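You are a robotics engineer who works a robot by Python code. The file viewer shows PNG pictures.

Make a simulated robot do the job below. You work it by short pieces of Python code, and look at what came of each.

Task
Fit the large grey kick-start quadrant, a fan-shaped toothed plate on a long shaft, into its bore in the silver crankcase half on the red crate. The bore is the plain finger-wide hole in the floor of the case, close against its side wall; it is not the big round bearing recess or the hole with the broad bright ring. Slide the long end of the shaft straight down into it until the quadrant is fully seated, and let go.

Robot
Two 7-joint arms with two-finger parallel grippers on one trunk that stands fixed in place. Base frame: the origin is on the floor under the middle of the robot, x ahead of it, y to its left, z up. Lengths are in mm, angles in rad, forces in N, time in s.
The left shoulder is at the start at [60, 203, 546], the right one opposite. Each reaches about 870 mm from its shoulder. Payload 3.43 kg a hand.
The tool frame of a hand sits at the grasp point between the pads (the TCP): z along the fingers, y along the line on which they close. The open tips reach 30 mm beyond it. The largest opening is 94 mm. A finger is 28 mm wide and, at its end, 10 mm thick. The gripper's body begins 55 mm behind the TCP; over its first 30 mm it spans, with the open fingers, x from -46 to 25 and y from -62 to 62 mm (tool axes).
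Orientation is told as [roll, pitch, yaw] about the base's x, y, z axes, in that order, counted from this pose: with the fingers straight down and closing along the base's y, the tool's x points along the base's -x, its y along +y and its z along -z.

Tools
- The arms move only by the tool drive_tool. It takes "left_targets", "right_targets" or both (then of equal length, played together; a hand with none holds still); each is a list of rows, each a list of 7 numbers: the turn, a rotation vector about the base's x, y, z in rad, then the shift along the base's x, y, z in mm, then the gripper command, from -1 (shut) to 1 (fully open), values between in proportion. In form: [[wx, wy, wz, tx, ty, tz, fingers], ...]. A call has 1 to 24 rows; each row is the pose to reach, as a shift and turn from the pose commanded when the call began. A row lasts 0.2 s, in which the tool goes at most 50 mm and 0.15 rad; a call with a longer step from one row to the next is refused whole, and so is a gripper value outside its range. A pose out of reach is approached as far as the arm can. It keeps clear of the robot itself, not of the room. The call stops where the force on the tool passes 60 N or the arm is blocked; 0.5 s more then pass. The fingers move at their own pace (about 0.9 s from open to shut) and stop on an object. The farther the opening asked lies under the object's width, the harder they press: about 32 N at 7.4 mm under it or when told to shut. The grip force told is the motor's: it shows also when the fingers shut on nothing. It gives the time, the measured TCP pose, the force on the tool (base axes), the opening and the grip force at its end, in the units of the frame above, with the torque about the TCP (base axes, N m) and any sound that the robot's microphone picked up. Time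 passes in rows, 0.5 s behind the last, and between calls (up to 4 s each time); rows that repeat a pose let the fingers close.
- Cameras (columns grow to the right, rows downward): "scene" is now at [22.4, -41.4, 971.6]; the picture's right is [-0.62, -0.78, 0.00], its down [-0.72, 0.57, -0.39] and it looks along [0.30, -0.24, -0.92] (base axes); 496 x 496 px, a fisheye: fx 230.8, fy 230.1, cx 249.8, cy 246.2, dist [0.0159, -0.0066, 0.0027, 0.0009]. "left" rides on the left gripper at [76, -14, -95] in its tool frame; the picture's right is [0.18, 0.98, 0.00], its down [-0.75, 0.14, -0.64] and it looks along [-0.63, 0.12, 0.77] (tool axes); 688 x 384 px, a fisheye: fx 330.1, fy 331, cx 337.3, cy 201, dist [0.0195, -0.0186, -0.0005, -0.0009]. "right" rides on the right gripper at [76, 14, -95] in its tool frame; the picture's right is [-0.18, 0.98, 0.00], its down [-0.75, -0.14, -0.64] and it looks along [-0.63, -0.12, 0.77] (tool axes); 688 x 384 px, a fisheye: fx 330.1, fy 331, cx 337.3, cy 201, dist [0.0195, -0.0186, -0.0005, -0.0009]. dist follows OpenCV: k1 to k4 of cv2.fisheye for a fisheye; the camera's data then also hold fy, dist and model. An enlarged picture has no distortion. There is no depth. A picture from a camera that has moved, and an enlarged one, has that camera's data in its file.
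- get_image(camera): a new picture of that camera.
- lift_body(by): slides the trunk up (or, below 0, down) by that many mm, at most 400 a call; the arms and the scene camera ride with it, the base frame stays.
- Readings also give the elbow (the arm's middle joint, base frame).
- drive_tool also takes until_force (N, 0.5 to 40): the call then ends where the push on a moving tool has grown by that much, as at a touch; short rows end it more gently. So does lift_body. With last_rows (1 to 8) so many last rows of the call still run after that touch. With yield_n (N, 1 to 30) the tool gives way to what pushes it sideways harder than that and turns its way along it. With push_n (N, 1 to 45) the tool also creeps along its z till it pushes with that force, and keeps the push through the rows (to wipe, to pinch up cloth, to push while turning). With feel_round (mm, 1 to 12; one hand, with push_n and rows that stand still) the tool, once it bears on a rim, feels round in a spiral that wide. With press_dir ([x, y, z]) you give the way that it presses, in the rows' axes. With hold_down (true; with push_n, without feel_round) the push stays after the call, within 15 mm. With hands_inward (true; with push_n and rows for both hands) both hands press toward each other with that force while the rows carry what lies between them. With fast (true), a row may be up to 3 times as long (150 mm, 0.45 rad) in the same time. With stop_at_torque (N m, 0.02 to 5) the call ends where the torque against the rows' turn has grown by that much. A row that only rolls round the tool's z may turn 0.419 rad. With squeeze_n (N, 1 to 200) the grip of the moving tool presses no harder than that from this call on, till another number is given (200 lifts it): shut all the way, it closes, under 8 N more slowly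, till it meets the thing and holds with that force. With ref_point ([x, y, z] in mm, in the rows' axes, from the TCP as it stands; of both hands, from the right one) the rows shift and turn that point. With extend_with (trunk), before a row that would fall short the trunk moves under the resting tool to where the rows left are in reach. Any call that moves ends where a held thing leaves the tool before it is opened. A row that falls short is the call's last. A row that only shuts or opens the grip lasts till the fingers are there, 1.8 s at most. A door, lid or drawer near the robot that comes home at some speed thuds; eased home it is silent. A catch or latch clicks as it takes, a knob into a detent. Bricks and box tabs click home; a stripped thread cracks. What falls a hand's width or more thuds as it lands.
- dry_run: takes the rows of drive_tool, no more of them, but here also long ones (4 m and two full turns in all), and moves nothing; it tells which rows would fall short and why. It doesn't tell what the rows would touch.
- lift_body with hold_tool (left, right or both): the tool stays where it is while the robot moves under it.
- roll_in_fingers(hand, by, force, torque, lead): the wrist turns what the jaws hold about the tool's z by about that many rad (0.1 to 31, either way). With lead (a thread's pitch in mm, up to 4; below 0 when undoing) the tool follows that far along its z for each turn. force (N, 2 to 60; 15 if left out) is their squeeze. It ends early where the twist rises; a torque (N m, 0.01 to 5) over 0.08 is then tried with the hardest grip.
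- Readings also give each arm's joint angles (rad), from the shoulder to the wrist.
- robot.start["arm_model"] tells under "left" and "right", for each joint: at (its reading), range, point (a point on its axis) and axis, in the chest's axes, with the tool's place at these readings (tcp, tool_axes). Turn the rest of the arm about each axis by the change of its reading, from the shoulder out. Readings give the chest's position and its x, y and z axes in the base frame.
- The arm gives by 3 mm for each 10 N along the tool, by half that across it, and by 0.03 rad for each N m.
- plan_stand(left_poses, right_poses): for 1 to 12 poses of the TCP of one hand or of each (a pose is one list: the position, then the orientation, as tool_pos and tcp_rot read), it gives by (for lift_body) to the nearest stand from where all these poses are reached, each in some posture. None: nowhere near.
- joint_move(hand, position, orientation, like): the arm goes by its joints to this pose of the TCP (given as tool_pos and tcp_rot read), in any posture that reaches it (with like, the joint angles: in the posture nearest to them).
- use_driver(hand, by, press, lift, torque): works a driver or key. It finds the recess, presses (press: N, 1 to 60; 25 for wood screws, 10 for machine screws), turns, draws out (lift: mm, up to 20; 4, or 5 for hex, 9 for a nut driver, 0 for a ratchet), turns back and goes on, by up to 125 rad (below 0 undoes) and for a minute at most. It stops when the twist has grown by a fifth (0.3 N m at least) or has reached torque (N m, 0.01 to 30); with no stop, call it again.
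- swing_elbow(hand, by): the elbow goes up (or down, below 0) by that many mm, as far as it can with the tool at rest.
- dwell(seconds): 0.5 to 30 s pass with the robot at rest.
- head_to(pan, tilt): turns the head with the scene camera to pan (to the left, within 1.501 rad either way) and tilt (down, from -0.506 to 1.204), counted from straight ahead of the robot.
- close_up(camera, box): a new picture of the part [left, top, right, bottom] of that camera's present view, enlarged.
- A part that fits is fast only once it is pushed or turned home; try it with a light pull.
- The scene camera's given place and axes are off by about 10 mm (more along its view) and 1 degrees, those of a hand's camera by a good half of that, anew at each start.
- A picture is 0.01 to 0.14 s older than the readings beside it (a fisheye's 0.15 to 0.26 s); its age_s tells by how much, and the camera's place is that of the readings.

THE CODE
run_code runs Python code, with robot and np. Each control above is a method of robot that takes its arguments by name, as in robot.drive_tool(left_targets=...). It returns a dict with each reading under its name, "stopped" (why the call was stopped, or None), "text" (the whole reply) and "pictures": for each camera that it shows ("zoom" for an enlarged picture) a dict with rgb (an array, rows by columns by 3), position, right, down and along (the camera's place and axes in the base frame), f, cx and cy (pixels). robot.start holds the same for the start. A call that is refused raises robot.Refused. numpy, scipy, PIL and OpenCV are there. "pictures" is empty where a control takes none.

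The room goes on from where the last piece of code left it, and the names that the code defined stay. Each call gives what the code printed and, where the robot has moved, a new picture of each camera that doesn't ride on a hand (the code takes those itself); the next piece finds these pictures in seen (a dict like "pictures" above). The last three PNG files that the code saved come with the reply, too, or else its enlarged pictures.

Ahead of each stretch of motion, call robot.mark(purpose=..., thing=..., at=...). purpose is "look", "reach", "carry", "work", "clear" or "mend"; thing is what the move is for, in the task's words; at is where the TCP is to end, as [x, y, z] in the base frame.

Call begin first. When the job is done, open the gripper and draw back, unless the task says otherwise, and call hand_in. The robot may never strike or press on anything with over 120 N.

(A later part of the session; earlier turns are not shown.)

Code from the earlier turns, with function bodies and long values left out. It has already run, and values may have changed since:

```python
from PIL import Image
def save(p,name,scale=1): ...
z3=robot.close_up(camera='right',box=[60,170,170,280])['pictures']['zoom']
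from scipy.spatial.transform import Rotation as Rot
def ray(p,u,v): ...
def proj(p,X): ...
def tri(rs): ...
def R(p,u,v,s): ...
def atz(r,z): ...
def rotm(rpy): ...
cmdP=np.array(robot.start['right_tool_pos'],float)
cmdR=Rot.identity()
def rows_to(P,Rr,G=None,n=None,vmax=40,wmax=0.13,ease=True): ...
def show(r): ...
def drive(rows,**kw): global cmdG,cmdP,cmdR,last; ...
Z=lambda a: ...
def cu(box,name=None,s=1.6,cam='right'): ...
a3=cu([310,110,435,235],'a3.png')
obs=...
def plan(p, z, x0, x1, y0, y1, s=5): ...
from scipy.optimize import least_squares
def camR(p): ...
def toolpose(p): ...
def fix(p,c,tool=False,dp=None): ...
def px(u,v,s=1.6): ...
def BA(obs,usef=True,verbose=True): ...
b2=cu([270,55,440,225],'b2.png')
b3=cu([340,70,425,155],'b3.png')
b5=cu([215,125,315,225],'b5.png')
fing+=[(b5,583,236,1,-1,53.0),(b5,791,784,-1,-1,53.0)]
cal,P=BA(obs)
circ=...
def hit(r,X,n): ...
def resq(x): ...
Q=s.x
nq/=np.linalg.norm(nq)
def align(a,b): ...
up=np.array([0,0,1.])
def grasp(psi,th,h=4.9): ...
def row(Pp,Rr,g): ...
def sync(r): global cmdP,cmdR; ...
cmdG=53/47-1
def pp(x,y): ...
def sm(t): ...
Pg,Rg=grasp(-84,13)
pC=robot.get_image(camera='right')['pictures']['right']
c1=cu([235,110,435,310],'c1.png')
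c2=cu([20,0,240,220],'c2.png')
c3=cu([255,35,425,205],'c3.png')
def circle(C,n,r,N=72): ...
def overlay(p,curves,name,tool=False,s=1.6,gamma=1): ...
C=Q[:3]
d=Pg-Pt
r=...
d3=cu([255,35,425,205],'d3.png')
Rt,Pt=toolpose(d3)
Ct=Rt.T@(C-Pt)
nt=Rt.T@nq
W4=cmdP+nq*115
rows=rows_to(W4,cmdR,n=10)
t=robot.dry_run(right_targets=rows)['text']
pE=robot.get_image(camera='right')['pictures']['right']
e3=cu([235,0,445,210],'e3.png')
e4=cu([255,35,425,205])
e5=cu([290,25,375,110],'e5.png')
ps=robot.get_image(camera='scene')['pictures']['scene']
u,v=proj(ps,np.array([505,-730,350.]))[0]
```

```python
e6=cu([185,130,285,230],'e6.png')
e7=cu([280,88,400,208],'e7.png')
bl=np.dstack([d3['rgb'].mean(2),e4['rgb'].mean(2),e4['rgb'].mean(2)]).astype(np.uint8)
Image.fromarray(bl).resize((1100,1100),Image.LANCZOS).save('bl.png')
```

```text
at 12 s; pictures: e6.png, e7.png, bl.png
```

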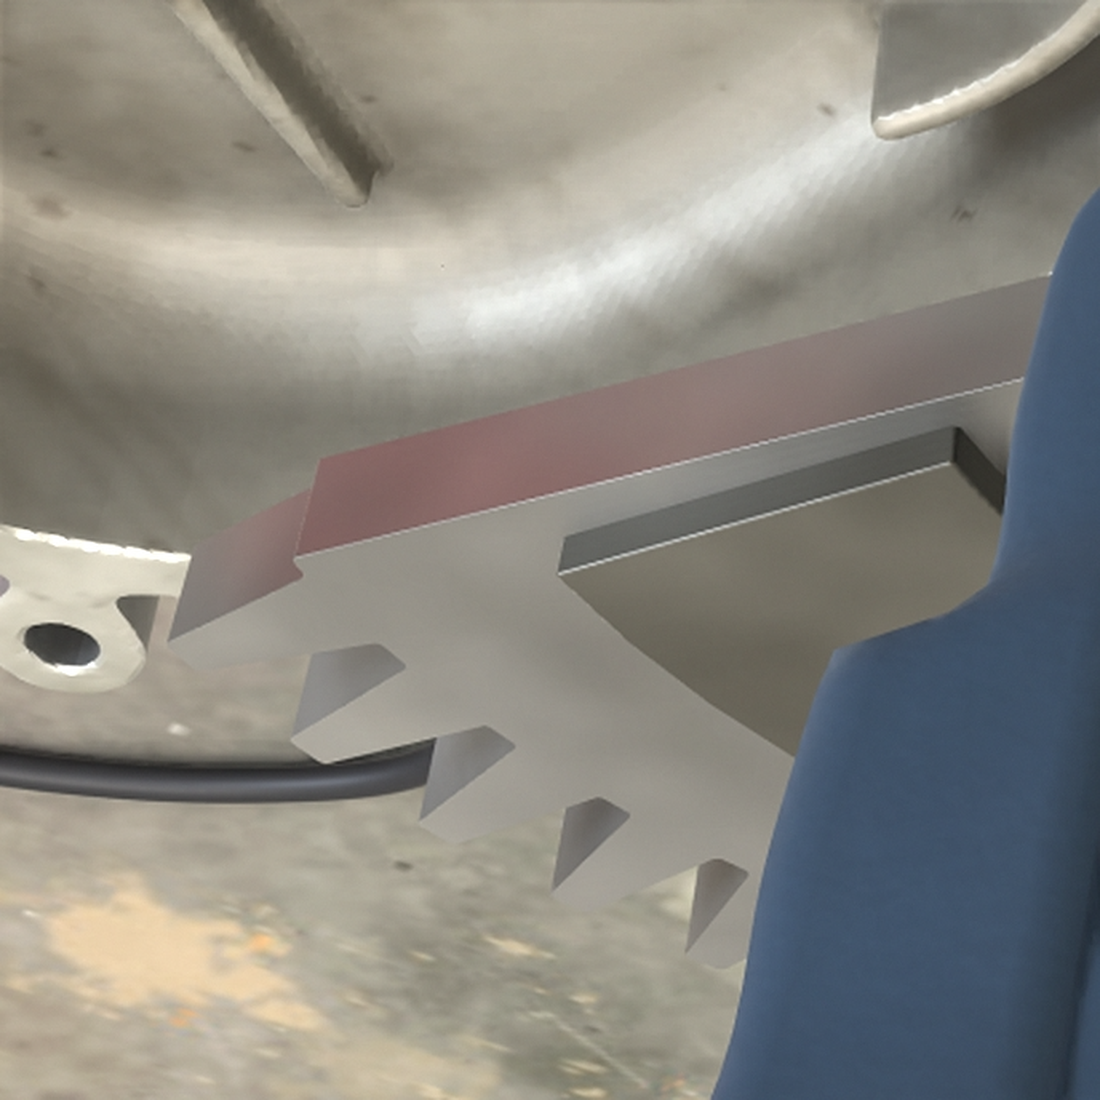

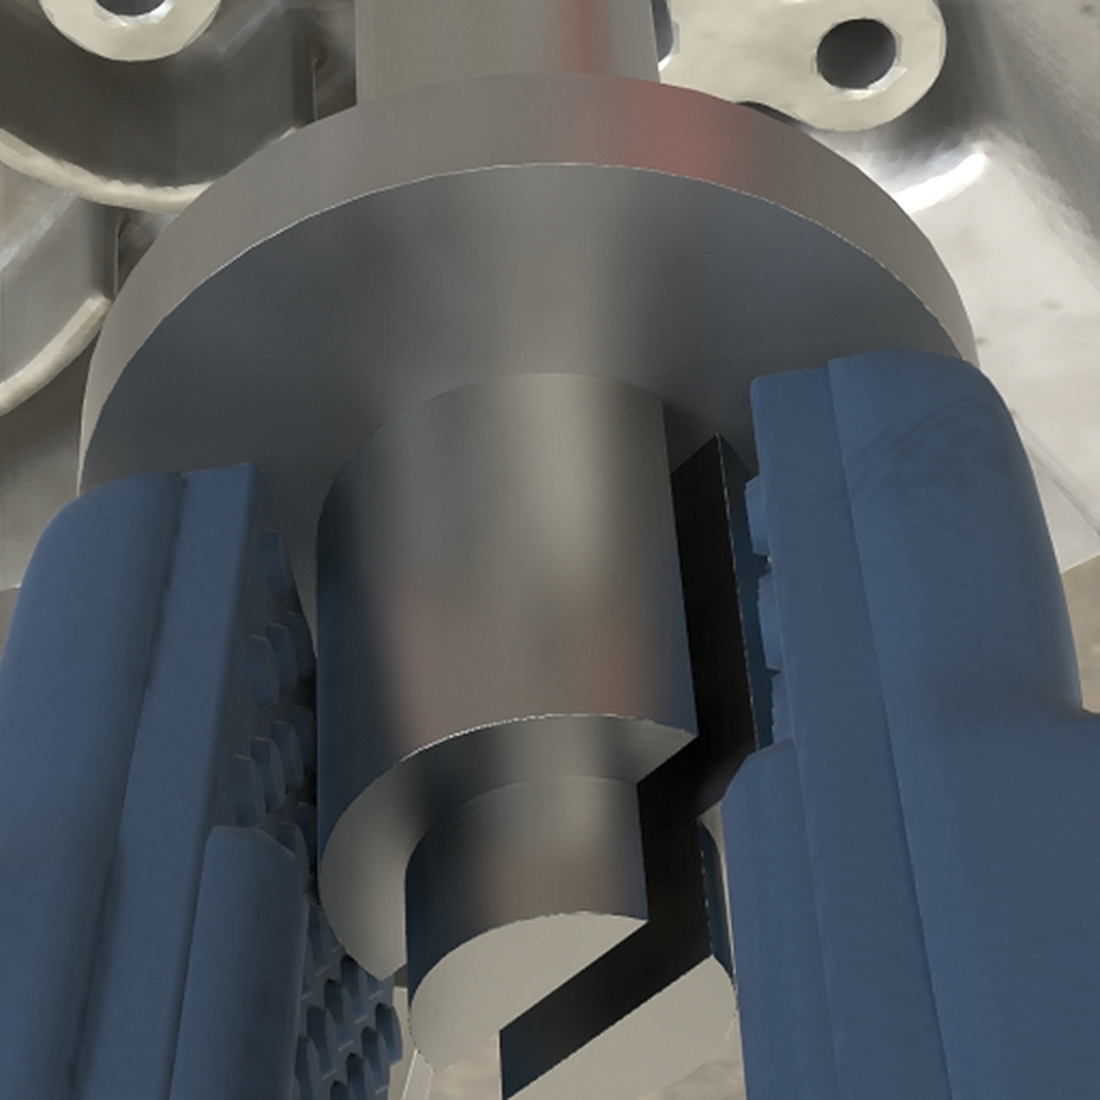

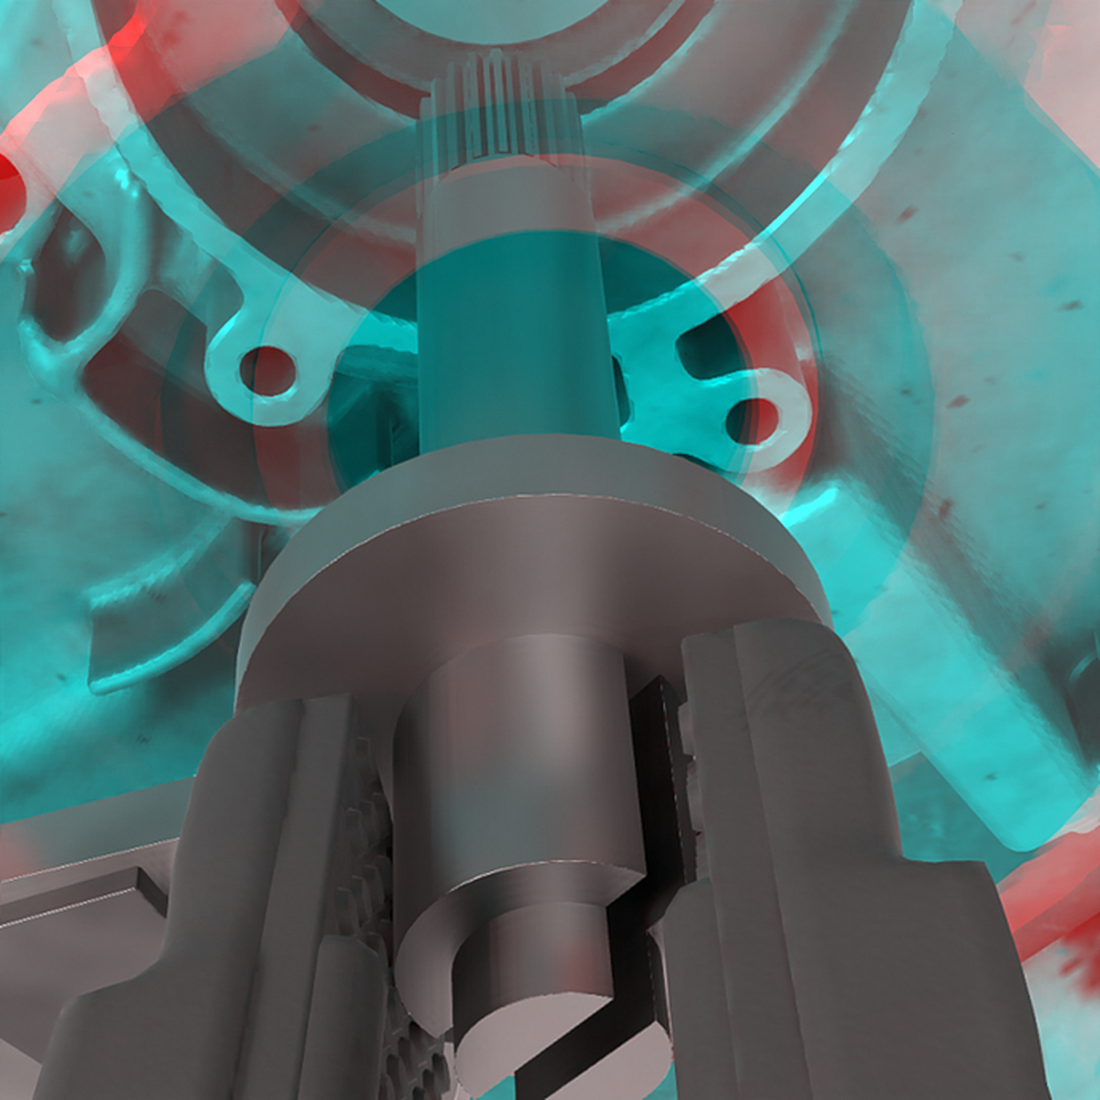

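```python
for k,o in {'b1':(c2,397,587),'b2':(c2,401,916),'boss':(c2,838,772),'bore':(c2,581,770),'b6':(c2,479,1086),'brg':(c2,725,1051),'b4':(c1,446,704),
 's1':(c3,607,865),'s2':(c3,648,889),'s4':(c3,515,992),'s5':(c3,638,749),'s6':(c3,678,773),'notch1':(c3,261,715),'pk1':(c1,21,282),'pk2':(c1,474,505),'toothN':(c1,459,598)}.items(): obs[k].append(o)
obs['b5'].append((e3,702,558)); obs['small'].append((e3,113,381)); obs['b3'].append((e6,62,645))
obs['s1']=[(b3,631,703),(c3,607,865)]
fing+=[(c3,225,715,1,-1,36.9),(c3,819,616,1,1,36.9)]
cal,P=BA(obs)
circ['hub']+=[(c3,545,385),(c3,400,417),(c3,300,487),(c3,241,625),(c3,700,416),(c3,790,490),(c3,830,580),(c3,770,750),(c3,261,715),
 (e7,565,163),(e7,400,181),(e7,250,250),(e7,150,335),(e7,90,450),(e7,750,194),(e7,870,257),(e7,950,340)]
circ['base']+=[(c3,540,526),(c3,653,570),(c3,615,542),(c3,420,578),(e7,555,372),(e7,717,434),(e7,662,396),(e7,350,460)]
circ['sh']+=[(c3,555,734),(c3,638,749),(c3,678,773),(c3,440,772),(c3,398,850),(c3,708,835),(c3,436,917),(e7,570,714),(e7,697,736),(e7,400,762),(e7,321,885),(e7,384,978)]
circ['top']+=[(c3,607,865),(c3,648,889),(c3,515,992),(c3,560,858),(c3,456,935),(c3,662,925),(c3,560,996),(e7,648,919),(e7,712,955),(e7,585,911),(e7,411,1020),(e7,470,944)]
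circ['hubb']=[(c3,540,330),(c3,400,360),(c3,700,364),(e7,555,72),(e7,300,125),(e7,800,124),(b3,540,117),(a3,765,398)]
circ['spl']=[(e5,560,388),(e5,510,395),(e5,605,393),(e5,466,417),(e5,648,410),(e5,686,438),(e5,432,447)]
circ['tip']=[(e5,542,192),(e5,497,202),(e5,457,222),(e5,424,252),(e5,403,289),(e5,686,275),(e5,662,240),(e5,588,197)]
sil=[(e5,398,520),(e5,398,700),(e5,399,940),(e5,720,490),(e5,746,700),(e5,775,915),(c3,414,210),(c3,417,340),(c3,595,200),(c3,610,330),(z3,725,529),(z3,765,486),(z3,797,575),(z3,838,521)]
qp={k:list(obs[k]) for k in ['notch1','tooth1','toothN','pk1','pk3','root1','s1','s2','s4','s5','s6']}
for k,o in {'tooth1':(e6,168,640),'root1':(e6,295,557),'pk1':(e6,565,537),'pk3':(e6,955,426),'s1':(e7,648,919),'s2':(e7,712,955),'s5':(e7,697,736),'s4':(e3,525,1089)}.items(): qp[k].append(o)
qp['sb']=[(b3,675,433),(c3,653,570),(e7,717,434)]
qp['root1b']=[(a3,168,493),(b5,877,194),(z3,440,391),(e6,321,459)]
qp['t2']=[(a3,80,598),(b5,841,420),(e6,292,738)]
qp['t3']=[(a3,89,656),(b5,920,496),(e6,419,820)]
qk=list(qp)
inhand=lambda p: any(p is e for e in (e3,e4,e5,e6,e7))
def fitq():
    rays={}
    def getray(p,u,v):
        key=(id(p),u,v)
        if key not in rays: rays[key]=R(fix(p,cal,inhand(p)),u,v,1.6)
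        return rays[key]
    def view(p): return 0 if p is z3 else 1 if p is a3 else 2 if any(p is e for e in (b2,b3,b5)) else 3
    def res(x):
        Cw=x[:3]; Rw=Rot.from_rotvec([x[3],x[4],0]).as_matrix(); Ch=x[5:8]; Rh=Rot.from_rotvec(x[8:11]).as_matrix()@Rh0
        rh,rs,rt,h1,h2,th,rl,L1,L2=x[11:20]; dv=x[20:32].reshape(4,3); pts=x[32:].reshape(-1,2)
        def loc(p,u,v):
            o,d=getray(p,u,v)
            if inhand(p): return Rh.T@(o-Ch),Rh.T@d,0.08
            k=view(p); return Rw.T@(o+dv[k]-Cw),Rw.T@d,[0.35,0.2,0.12,0.1][k]
        out=list((dv/0.4).ravel())
        g={'hub':(rh,0),'base':(rs,0),'sh':(rs,h1),'top':(rt,h2),'hubb':(rh,-th),'spl':(rl,-L1),'tip':(rl,-L2)}
        for k,L in circ.items():
            for ob in L:
                o,d,sg=loc(*ob); out.append((np.linalg.norm(atz((o,d),g[k][1])[:2])-g[k][0])/sg/(2 if k=='tip' else 1))
        for ob in sil:
            o,d,sg=loc(*ob); out.append((abs(o[0]*d[1]-o[1]*d[0])/np.hypot(d[0],d[1])-rl)/sg)
        for k,xy in zip(qk,pts):
            z=h2 if k in('s1','s2','s4') else h1 if k in('s5','s6') else -th if k=='root1b' else 0
            if k=='root1b': out+=list((xy-pts[qk.index('root1')])/0.01)
            if k=='sb': out+=list((xy-pts[qk.index('s6')])/0.01)
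            for ob in qp[k]:
                o,d,sg=loc(*ob); out+=list(np.cross(np.array([*xy,z])-o,d)/sg)
        return np.array(out)
    pts0=[(tri([R(fix(p,cal),u,v,1.6) for p,u,v in qp[k] if not inhand(p)])[0]-C)[:2] for k in qk]
    x0=np.concatenate([C,[0,0],Ct,[0,0,0],[21,10.2,6.6,19.7,26.7,7,8.2,63,82],np.zeros(12),*pts0])
    s=least_squares(res,x0,loss='soft_l1',x_scale='jac'); sd=np.sqrt(np.diag(np.linalg.inv(s.jac.T@s.jac)))
    return s,sd
Rh0=toolpose(d3)[0].T
s,sd=fitq(); x=s.x
Rh=Rot.from_rotvec(x[8:11]).as_matrix()@Rh0; Ch=x[5:8]; nh=Rh[:,2]
print('world',x[:3],np.degrees(x[3:5]),np.degrees(sd[3:5])); print('hand',Ch,sd[5:8],nh.tolist(),np.degrees(sd[8:11])); print('dims',x[11:20],sd[11:20]); print(np.median(abs(s.fun)),np.std(s.fun),x[20:32])
print('world axis in hand at grasp',(Rh0@Rot.from_rotvec([x[3],x[4],0]).apply(up)).tolist())
QP=dict(zip(qk,x[32:].reshape(-1,2))); dims=x[11:20]
for k in ['tooth1','root1','toothN']: print(k,np.linalg.norm(QP[k]),np.degrees(np.arctan2(QP[k][1],QP[k][0])))
```

```text
cam [-4.54 -2.54 15.89] [ 0.04 -0.48  0.1 ] sd [0.46 0.23 0.75] [0.09 0.1  0.1 ] fing [13.52  0.7  29.68] [[-1.1, -1.9], [0.3, 0.1], [-1.4, -2.6], [0.8, -0.0], [-0.2, 1.1], [0.3, -0.2], [0.6, -0.5], [-0.1, 1.6], [0.9, -0.1], [-1.0, 0.0]]
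[[ 0.07  0.11  0.2 ]
 [-0.06  0.09 -0.93]
 [-0.08 -0.15  0.27]
 [ 0.67 -0.14 -0.32]
 [-0.27  0.08  0.16]] [[-0.04 -0.02  0.05]
 [ 0.01 -0.   -0.09]
 [-0.01  0.03 -0.01]
 [ 0.02 -0.07  0.06]
 [-0.01  0.01  0.  ]]
b1 [ 408.56 -650.85  272.77] [[-0.2, -0.0], [0.3, 0.2], [-0.1, 0.3], [-0.1, -0.4]]
b2 [ 344.36 -706.51  272.97] [[0.0, -0.1], [-0.1, 0.0], [0.2, -0.2], [-0.1, 0.3]]
b3 [ 421.11 -873.51  273.  ] [[-2.4, 0.5], [-0.7, 0.9], [-1.6, 0.4], [458.3, -85.8]]
b4 [ 485.59 -837.44  272.87] [[0.3, 0.5], [-0.7, 1.0], [-0.0, -0.3], [-0.0, 0.1]]
b5 [ 538.42 -792.36  273.  ] [[0.7, 0.0], [0.0, -0.1], [-0.3, 0.6]]
boss [ 465.37 -684.38  273.42] [[-0.3, -0.1], [0.3, -0.3], [-0.3, 0.1], [0.5, 0.4]]
small [ 439.97 -765.4   243.88] [[0.8, -0.2], [0.3, 0.0], [-0.7, 1.3]]
brg [ 367.86 -791.93  253.53] [[-0.5, 0.7], [-0.1, -0.4], [0.7, 0.1]]
top [ 508.11 -731.58  307.74] [[-1.4, 0.4], [-0.1, -1.5], [0.2, 0.1]]
bore [ 391.87 -688.61  245.79] [[0.4, -0.7], [0.6, 0.2], [-0.5, 0.1], [-0.3, 1.1]]
notch1 [ 488.01 -735.79  280.66] [[-1.2, 0.3], [-0.4, 0.6], [-0.0, -0.3], [0.2, -0.4]]
tooth1 [ 438.92 -749.75  279.17] [[0.6, 0.0], [-0.2, 0.4], [-0.2, -0.0]]
toothN [ 491.36 -801.42  280.11] [[-0.3, -0.5], [1.2, -0.1], [-0.3, 0.4]]
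pk1 [ 459.48 -744.68  280.06] [[1.2, 0.1], [0.2, -0.6], [0.5, 1.4], [-1.2, -0.3]]
pk2 [ 495.49 -780.57  282.61] [[0.9, 0.4], [-0.4, -0.3], [-0.6, 0.4], [0.5, 0.1]]
pk3 [ 478.4  -739.42  280.96] [[-0.1, 0.1], [0.0, -0.1]]
b6 [ 293.64 -775.2   273.14] [[-0.9, -0.6], [0.5, -0.1], [-0.2, -0.3], [0.3, 0.2]]
s1 [ 511.32 -725.9   308.09] [[0.0, -0.0], [-0.0, -0.0]]
s2 [ 513.74 -728.17  308.28] [[0.5, 0.5], [-0.1, 0.2], [-0.2, -0.4]]
s4 [ 504.8  -736.94  308.29] [[-0.1, -0.0], [0.3, -0.0], [-0.4, 0.0]]
s5 [ 514.05 -723.09  301.34] [[-0.3, 0.2], [-0.3, -0.2], [0.5, 0.1]]
s6 [ 516.48 -725.68  301.18] [[-0.3, -0.3], [0.0, -0.1], [0.1, 0.2]]
anchor1 [ 378.83 -669.59  259.7 ] [[0.4, -0.5], [-0.1, 1.3]]
anchor2 [ 375.44 -672.01  259.39] [[0.1, -0.2], [-0.0, 0.3]]
spot1 [ 372.04 -734.85  237.77] [[0.1, -0.1], [-0.0, 0.2]]
spot2 [ 428.68 -678.57  238.  ] [[-0.2, 0.3], [0.1, -0.5]]
spot3 [ 397.72 -751.4   237.74] [[-0.1, 0.1], [0.0, -0.2]]
rubber [ 362.61 -720.47  257.12] [[-0.1, 0.2], [0.0, -0.4]]
ribc [ 360.53 -755.2   243.14] [[-0.2, 0.4], [0.0, -0.8]]
root1 [ 447.09 -744.69  279.42] [[0.1, 0.1], [0.0, -0.1], [-0.2, -0.1]]
world [ 508.8  -731.47  280.88] [ 0.27 -1.37] [0.16 0.06]
hand [ 3.99 -0.07 35.4 ] [0.22 0.05 0.36] [-0.23600912830445603, 0.003200651012703949, -0.971745567105951] [0.05 0.2  0.08]
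dims [20.98 10.16  6.6  19.87 26.95  6.1   7.95 63.98 82.29] [0.07 0.04 0.04 0.1  0.11 0.08 0.05 0.51 0.73]
0.3593491271349869 0.8586659626044915 [ 0.38  0.16  0.41 -0.1  -0.06 -1.2  -0.01 -0.2   0.12 -0.18  0.1  -0.02]
world axis in hand at grasp [-0.23503310424914411, 0.004371676837688095, -0.9719775348991551]
tooth1 72.10002282081146 -165.34656694470667
root1 63.09856539011323 -167.83276819240723
toothN 71.88455118304012 -103.9716480124733
at 12 s; pictures: none, as the robot has not moved
```

```python
obs['b3'].pop()
cal,P=BA(obs,verbose=False); print(cal[:3],np.degrees(cal[3:]),P['bore'])
s,sd=fitq(); x=s.x; Rh=Rot.from_rotvec(x[8:11]).as_matrix()@Rh0; Ch=x[5:8]; nh=Rh[:,2]; dims=x[11:20]; print(Ch,nh.tolist(),dims)
tipT=Ch-nh*dims[8]
Rti=Z(52.7).as_matrix()@Rh.T
Pi=P['bore']+[0,0,7]-Rti@tipT
Rt,Pt=toolpose(e3)
dr=Rot.from_matrix(Rti@Rt.T).as_rotvec(); dp=Pi-Pt; print(Pi,dp,np.degrees(dr))
n=15; rows=[]
for i in range(1,n+1):
    a=sm(i/n/0.75); b=sm((i/n-0.25)/0.75)
    rows.append([*map(float,dr*a),float(dp[0]*a),float(dp[1]*a),float(dp[2]*b),-1.0])
    print(Pt+rows[-1][3:6]+Rot.from_rotvec(dr*a).as_matrix()@Rt@tipT)
t=robot.dry_run(right_targets=rows)['text']; print(t); assert t=='every row is in reach'
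robot.mark(purpose='carry',thing='kick-start quadrant',at=[float(v) for v in Pi])
rF=drive(rows)
pF=robot.get_image(camera='right')['pictures']['right']; save(pF,'f.png',2)
g1=cu([275,0,385,110],'g1.png')
Rt,Pt=toolpose(g1); print('tip',Pt+Rt@tipT,'axis',np.degrees(Rt@nh))
tipW=Pt+Rt@tipT
overlay(g1,[circle(P['bore'],up,8.9),circle(P['bore'],up,15.2),circle(tipW,Rt@nh,7.95)],'ov.png')
```

```text
[-4.65 -2.49 15.82] [ 0.08 -0.44  0.08] [ 391.82 -688.63  245.82]
[ 3.96 -0.07 35.36] [-0.2365993197591764, 0.003924138930500702, -0.9715993840174817] [20.98 10.15  6.6  19.87 26.95  6.1   7.95 63.99 82.3 ]
[ 387.93 -686.34  370.41] [-115.13   39.79  -60.39] [-1.11  1.19 52.48]
[ 504.14 -728.77  313.24]
[ 497.13 -726.26  313.24]
[ 486.62 -722.51  313.24]
[ 473.57 -717.83  313.15]
[ 458.93 -712.6   311.16]
[ 443.66 -707.13  306.95]
[ 428.74 -701.8   301.02]
[ 415.13 -696.94  293.88]
[ 403.82 -692.91  286.04]
[ 395.78 -690.04  278.01]
[ 391.99 -688.69  270.3 ]
[ 391.82 -688.63  263.42]
[ 391.82 -688.63  257.87]
[ 391.82 -688.63  254.17]
[ 391.82 -688.63  252.82]
every row is in reach
t 15.3
stopped None
right_tool_pos [390.0, -685.6, 372.0]
right_tcp_rot [0.004, -0.237, -0.549]
right_contact_force [-0.4, 0.1, -2.8]
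right_torque [0.04, 0.03, 0.0]
right_width 19.7
right_grip_force 32.3
right_joint angles [0.894, 0.529, -0.117, 1.464, -0.031, 0.642, -0.447]
right_elbow [185.4, -450.8, 753.6]
chest position [0.8, -1.2, 546.0]
tip [ 392.37 -687.71  253.53] axis [-0.08 -0.21 57.3 ]
at 15 s; pictures: scene, f.png, g1.png, ov.png
```

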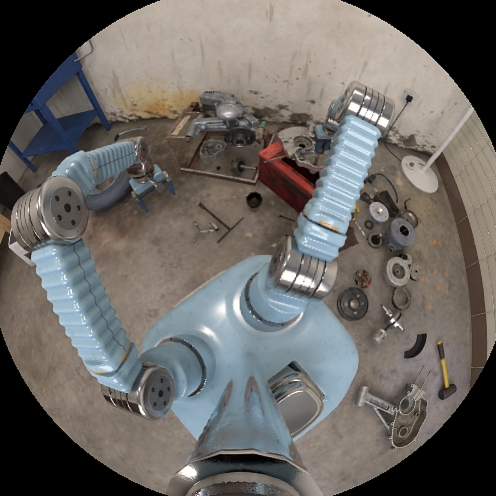

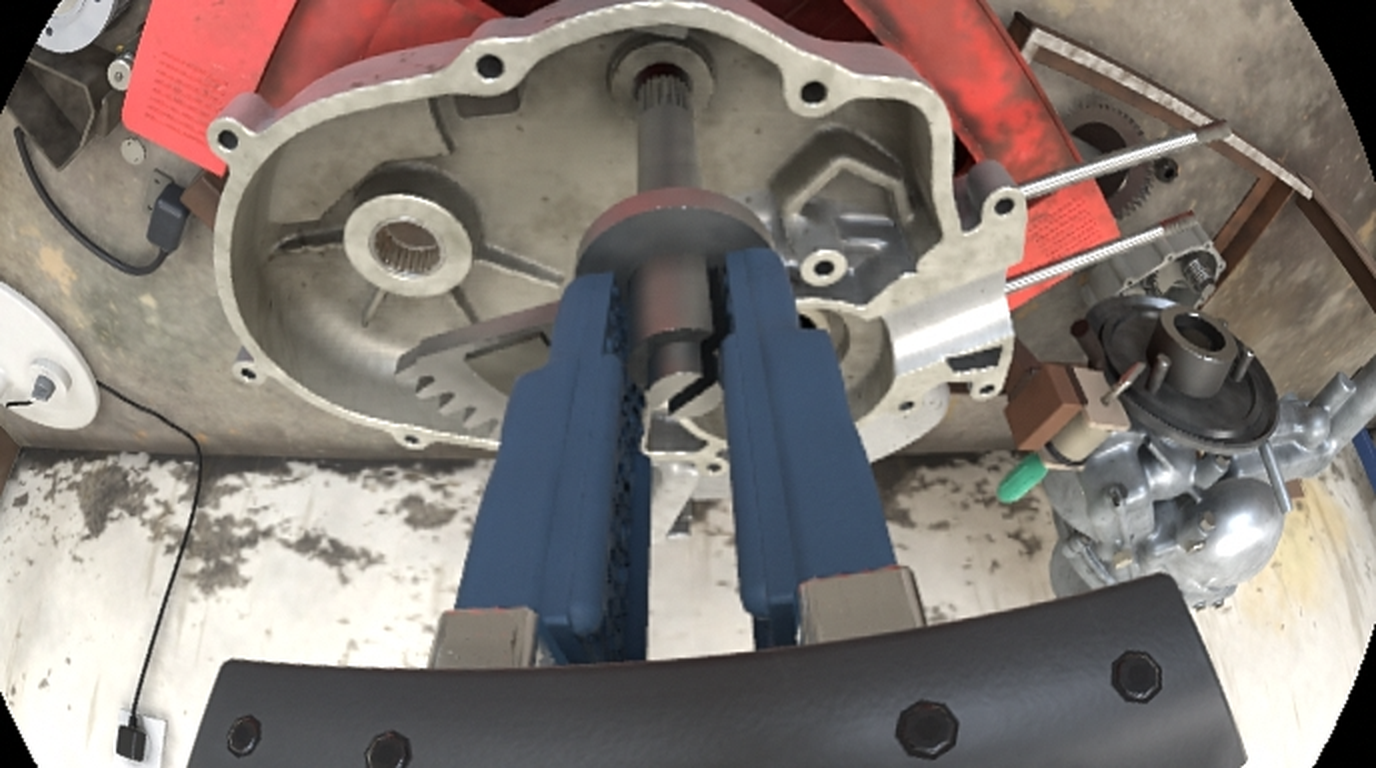

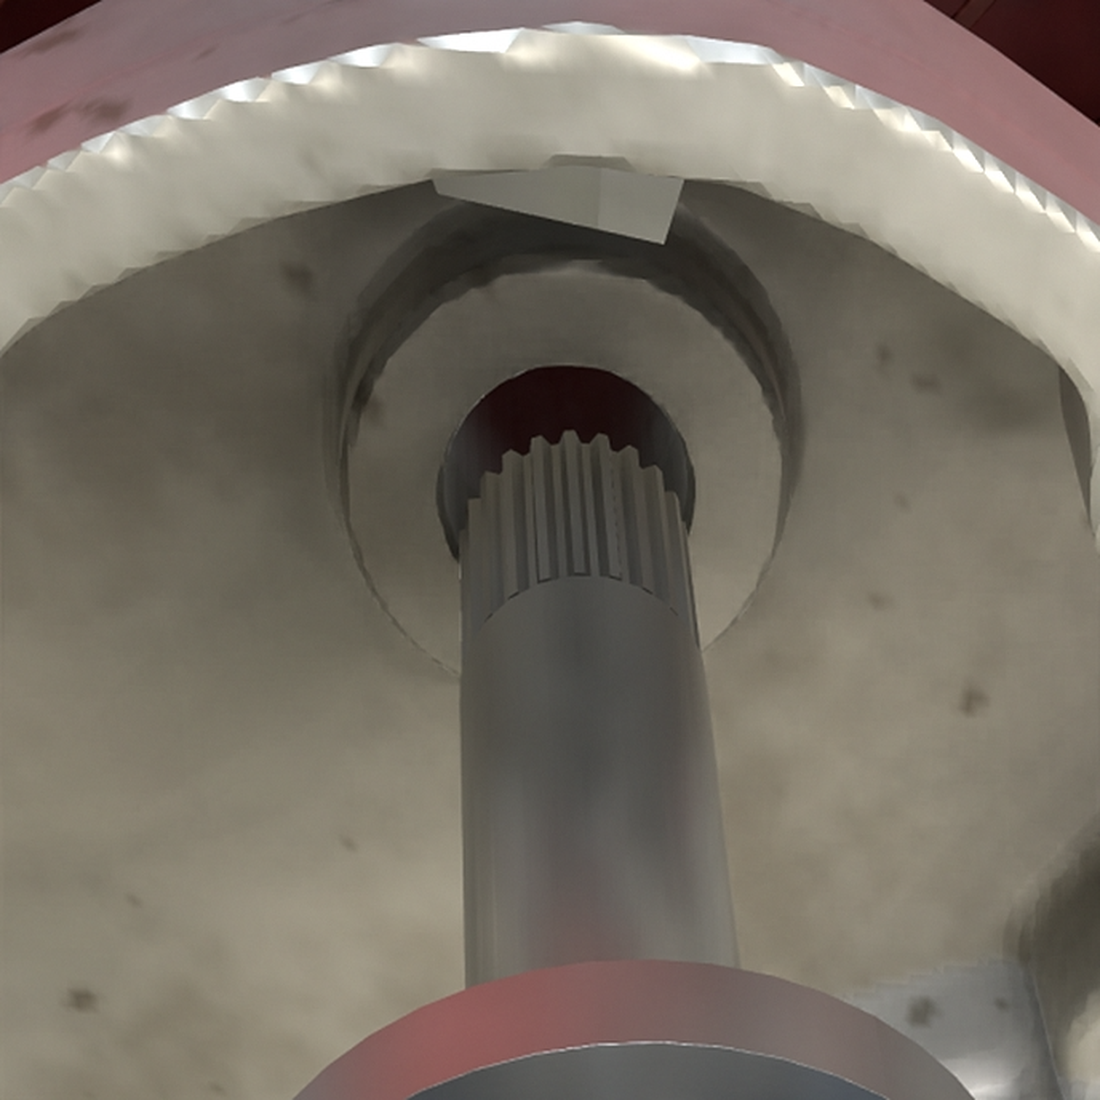

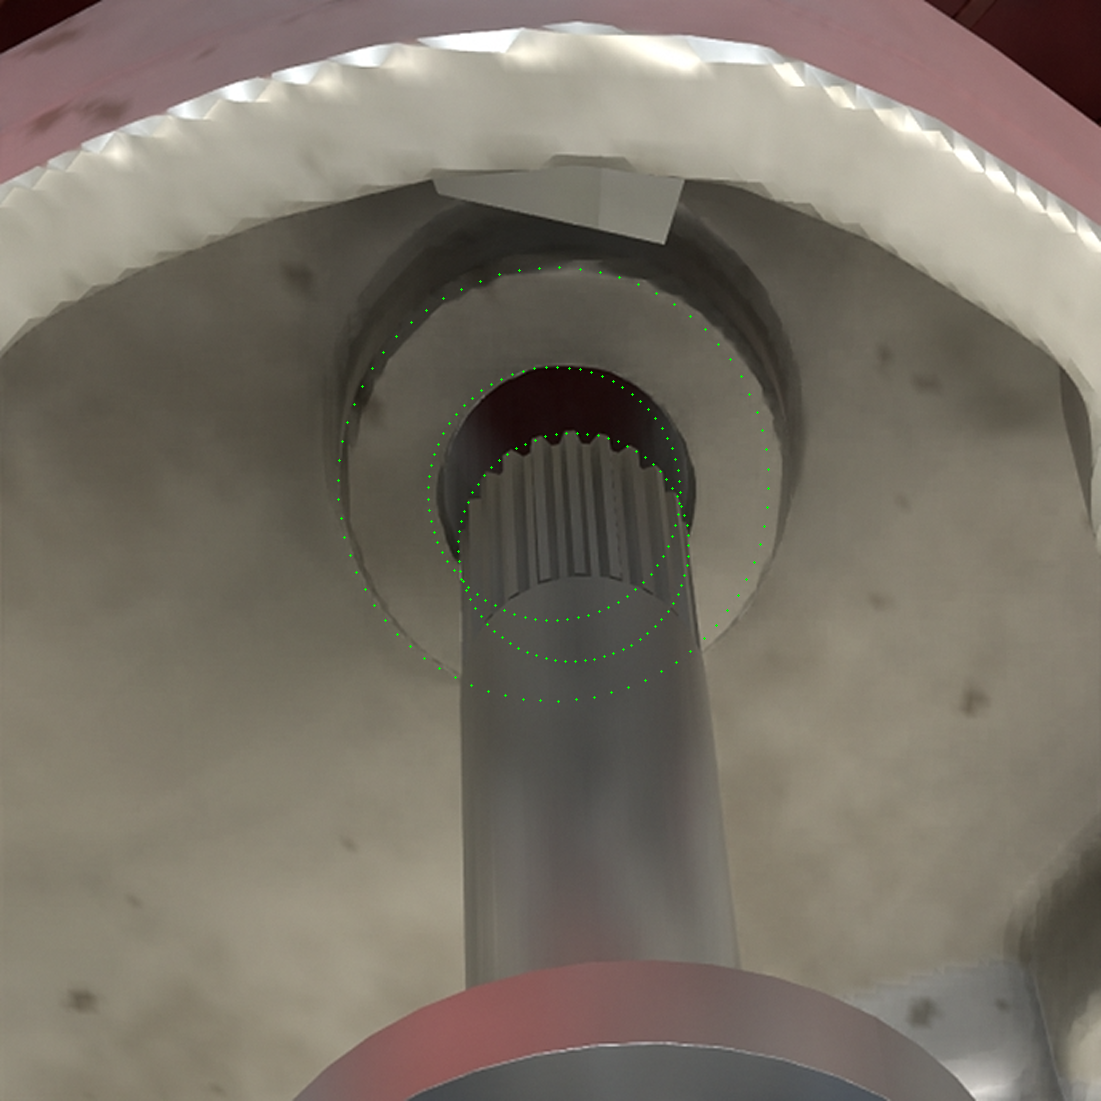

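```python
bo=[(g1,438,495),(g1,566,364),(g1,695,490),(g1,476,403),(g1,657,401),(g1,456,560),(g1,690,528)]
B=np.array([atz(R(fix(p,cal),u,v,1.6),P['bore'][2]) for p,u,v in bo])
sb=least_squares(lambda x:np.linalg.norm(B[:,:2]-x[:2],axis=1)-x[2],[391,-688,9]); print(sb.x,sb.fun)
dxy=sb.x[:2]-tipW[:2]; print(dxy); assert np.linalg.norm(dxy)<1.5
zs=[2.5,5,7,9,11.5,15]+list(np.linspace(20,78,12))+[81,83,84.5,86,87.5,89]
rows=[[0,0,0,float(dxy[0]),float(dxy[1]),-float(z),-1] for z in zs]
robot.mark(purpose='work',thing='kick-start quadrant',at=[float(v) for v in np.array(rF['right_tool_pos'])+[dxy[0],dxy[1],-84]])
rH=drive(rows,until_force=9); print(rH['text'][-600:])
pH=robot.get_image(camera='right')['pictures']['right']; save(pH,'h.png',2)
h1=cu([235,0,445,210],'h1.png')
Rt,Pt=toolpose(h1); print('tip',Pt+Rt@tipT,'plate bottom',Pt+Rt@(Ch-nh*dims[5]),'axis',np.degrees(Rt@nh))
```

```text
[ 392.45 -687.99    9.09] [ 0.01  0.02  0.   -0.02 -0.01 -0.    0.  ]
[ 0.09 -0.28]
t 20.9
stopped stopped in row 24 (right hand): the force on the tool changed by as much as was asked; the commanded pose now lies on the row's line, as far along as the tool got
right_tool_pos [387.9, -685.4, 287.8]
right_tcp_rot [0.002, -0.239, -0.549]
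right_contact_force [-0.1, 0.3, -2.5]
right_torque [0.04, -0.06, 0.01]
right_width 19.7
right_grip_force 31.8
right_joint angles [0.939, 0.686, -0.099, 1.452, -0.012, 0.494, -0.478]
right_elbow [203.4, -470.7, 703.4]
chest position [0.8, -1.1, 545.9]
ght_torque: [0.04, -0.06, 0.01]
right_width: 19.7
right_grip_force: 31.8
right_joint angles: [0.939, 0.686, -0.099, 1.452, -0.012, 0.494, -0.478]
right_elbow: [203.4, -470.7, 703.4]
right joints allow a turn about the tool's z of: [4.189, -3.142]
trunk travel left (down, up): [-101.0, 149.0]
chest position: [0.8, -1.1, 545.9]
chest axes: [[1.0, 0.0, -0.0026], [0.0, 1.0, 0.0024], [0.0026, -0.0024, 1.0]]
head pan, tilt: [-0.674, 1.168]
stopped in row 24 (right hand): the force on the tool changed by as much as was asked; the commanded pose now lies on the row's line, as far along as the tool got
tip [ 392.08 -688.08  170.02] plate bottom [ 391.84 -688.06  246.22] axis [-0.18  0.01 57.3 ]
at 21 s; pictures: scene, h.png, h1.png
```

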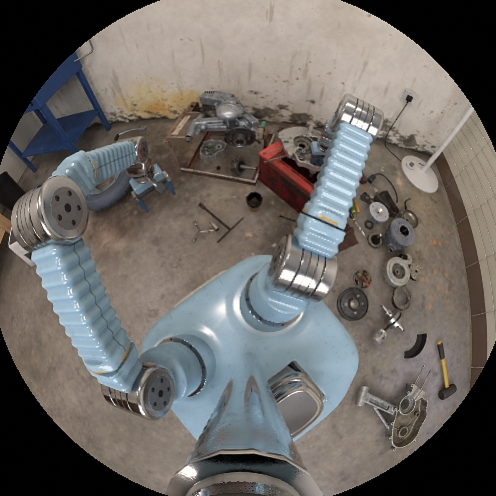

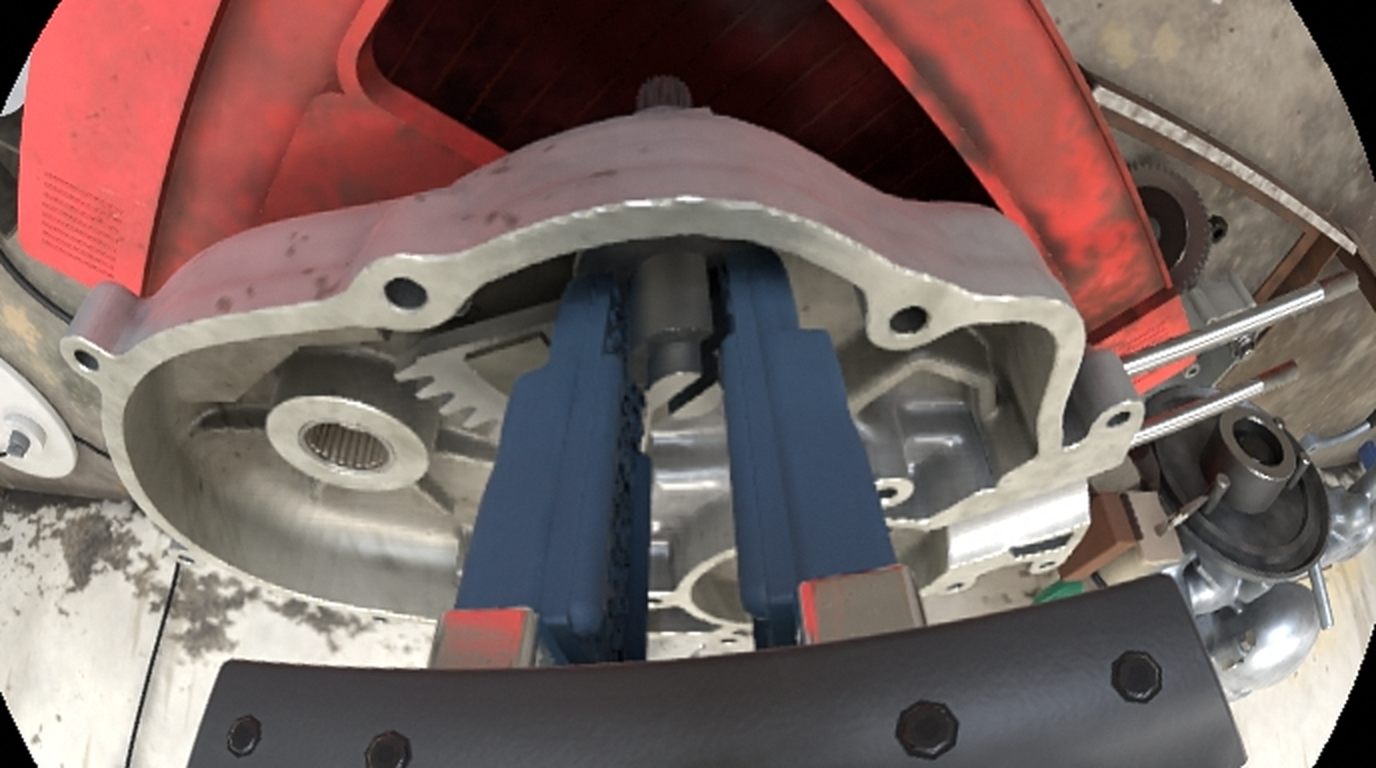

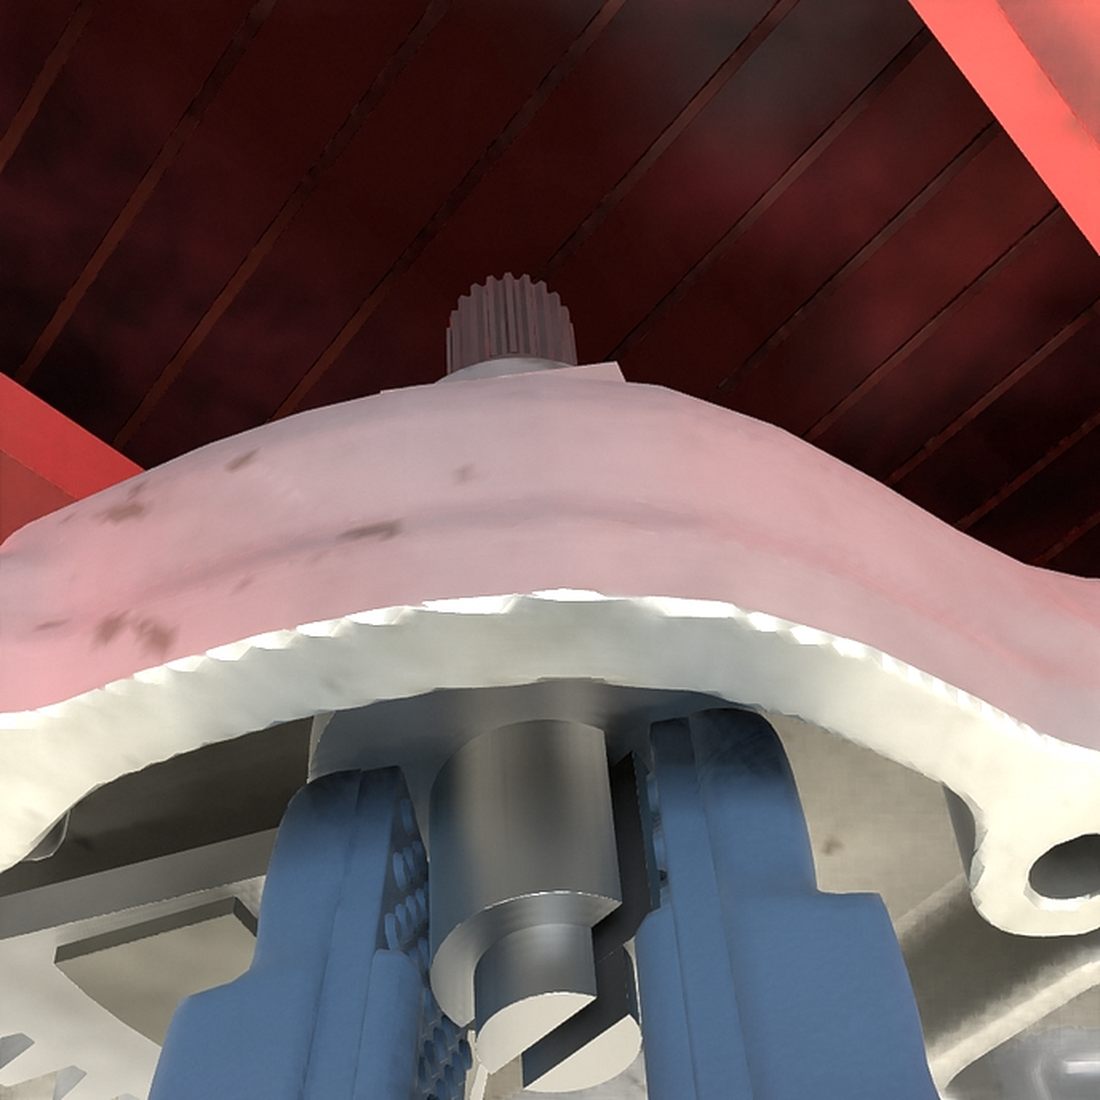

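```python
W5=cmdP+np.array([0,15,135])
g=28/47-1
rows=[[0,0,0,0,0,0,g],[0,0,0,0,0,0.5,g]]
n=10
for i in range(1,n+1):
    b=sm(i/n); a=sm((i/n-0.45)/0.55)
    rows.append([0,0,0,0,float(15*a),float(135*b),float(g+(1-g)*a)])
t=robot.dry_run(right_targets=rows)['text']; print(t); assert t=='every row is in reach'
robot.mark(purpose='clear',thing='kick-start quadrant',at=[float(v) for v in W5])
rI=drive(rows); print(rI['text'][-300:])
pI=robot.get_image(camera='right')['pictures']['right']; save(pI,'i.png',2)
i1=cu([215,0,405,190],'i1.png')
Cs=P['bore']+[0,0,dims[5]]
overlay(i1,[circle(Cs,up,dims[0]),circle(Cs+up*dims[3],up,dims[1]),circle(Cs+up*dims[4],up,dims[2])]+[circle(P[k],up,3.3,20) for k in ('b1','b2','boss','small','brg')],'ov.png')
```

```text
every row is in reach
t 23.9
stopped None
right_tool_pos [388.6, -671.5, 422.0]
right_tcp_rot [0.001, -0.239, -0.55]
right_contact_force [0.3, 0.8, 0.2]
right_torque [0.0, 0.04, 0.01]
right_width 93.9
right_grip_force 0.1
right_joint angles [0.834, 0.421, -0.141, 1.501, -0.058, 0.716, -0.401]
right_elbow [175.3, -429.8, 783.5]
chest position [0.7, -1.0, 546.0]
 -0.401]
right_elbow: [175.3, -429.8, 783.5]
right joints allow a turn about the tool's z of: [4.189, -3.142]
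trunk travel left (down, up): [-101.0, 149.0]
chest position: [0.7, -1.0, 546.0]
chest axes: [[1.0, 0.0, -0.0024], [0.0, 1.0, 0.0021], [0.0024, -0.0021, 1.0]]
head pan, tilt: [-0.674, 1.168]
at 24 s; pictures: scene, i.png, i1.png, ov.png
```

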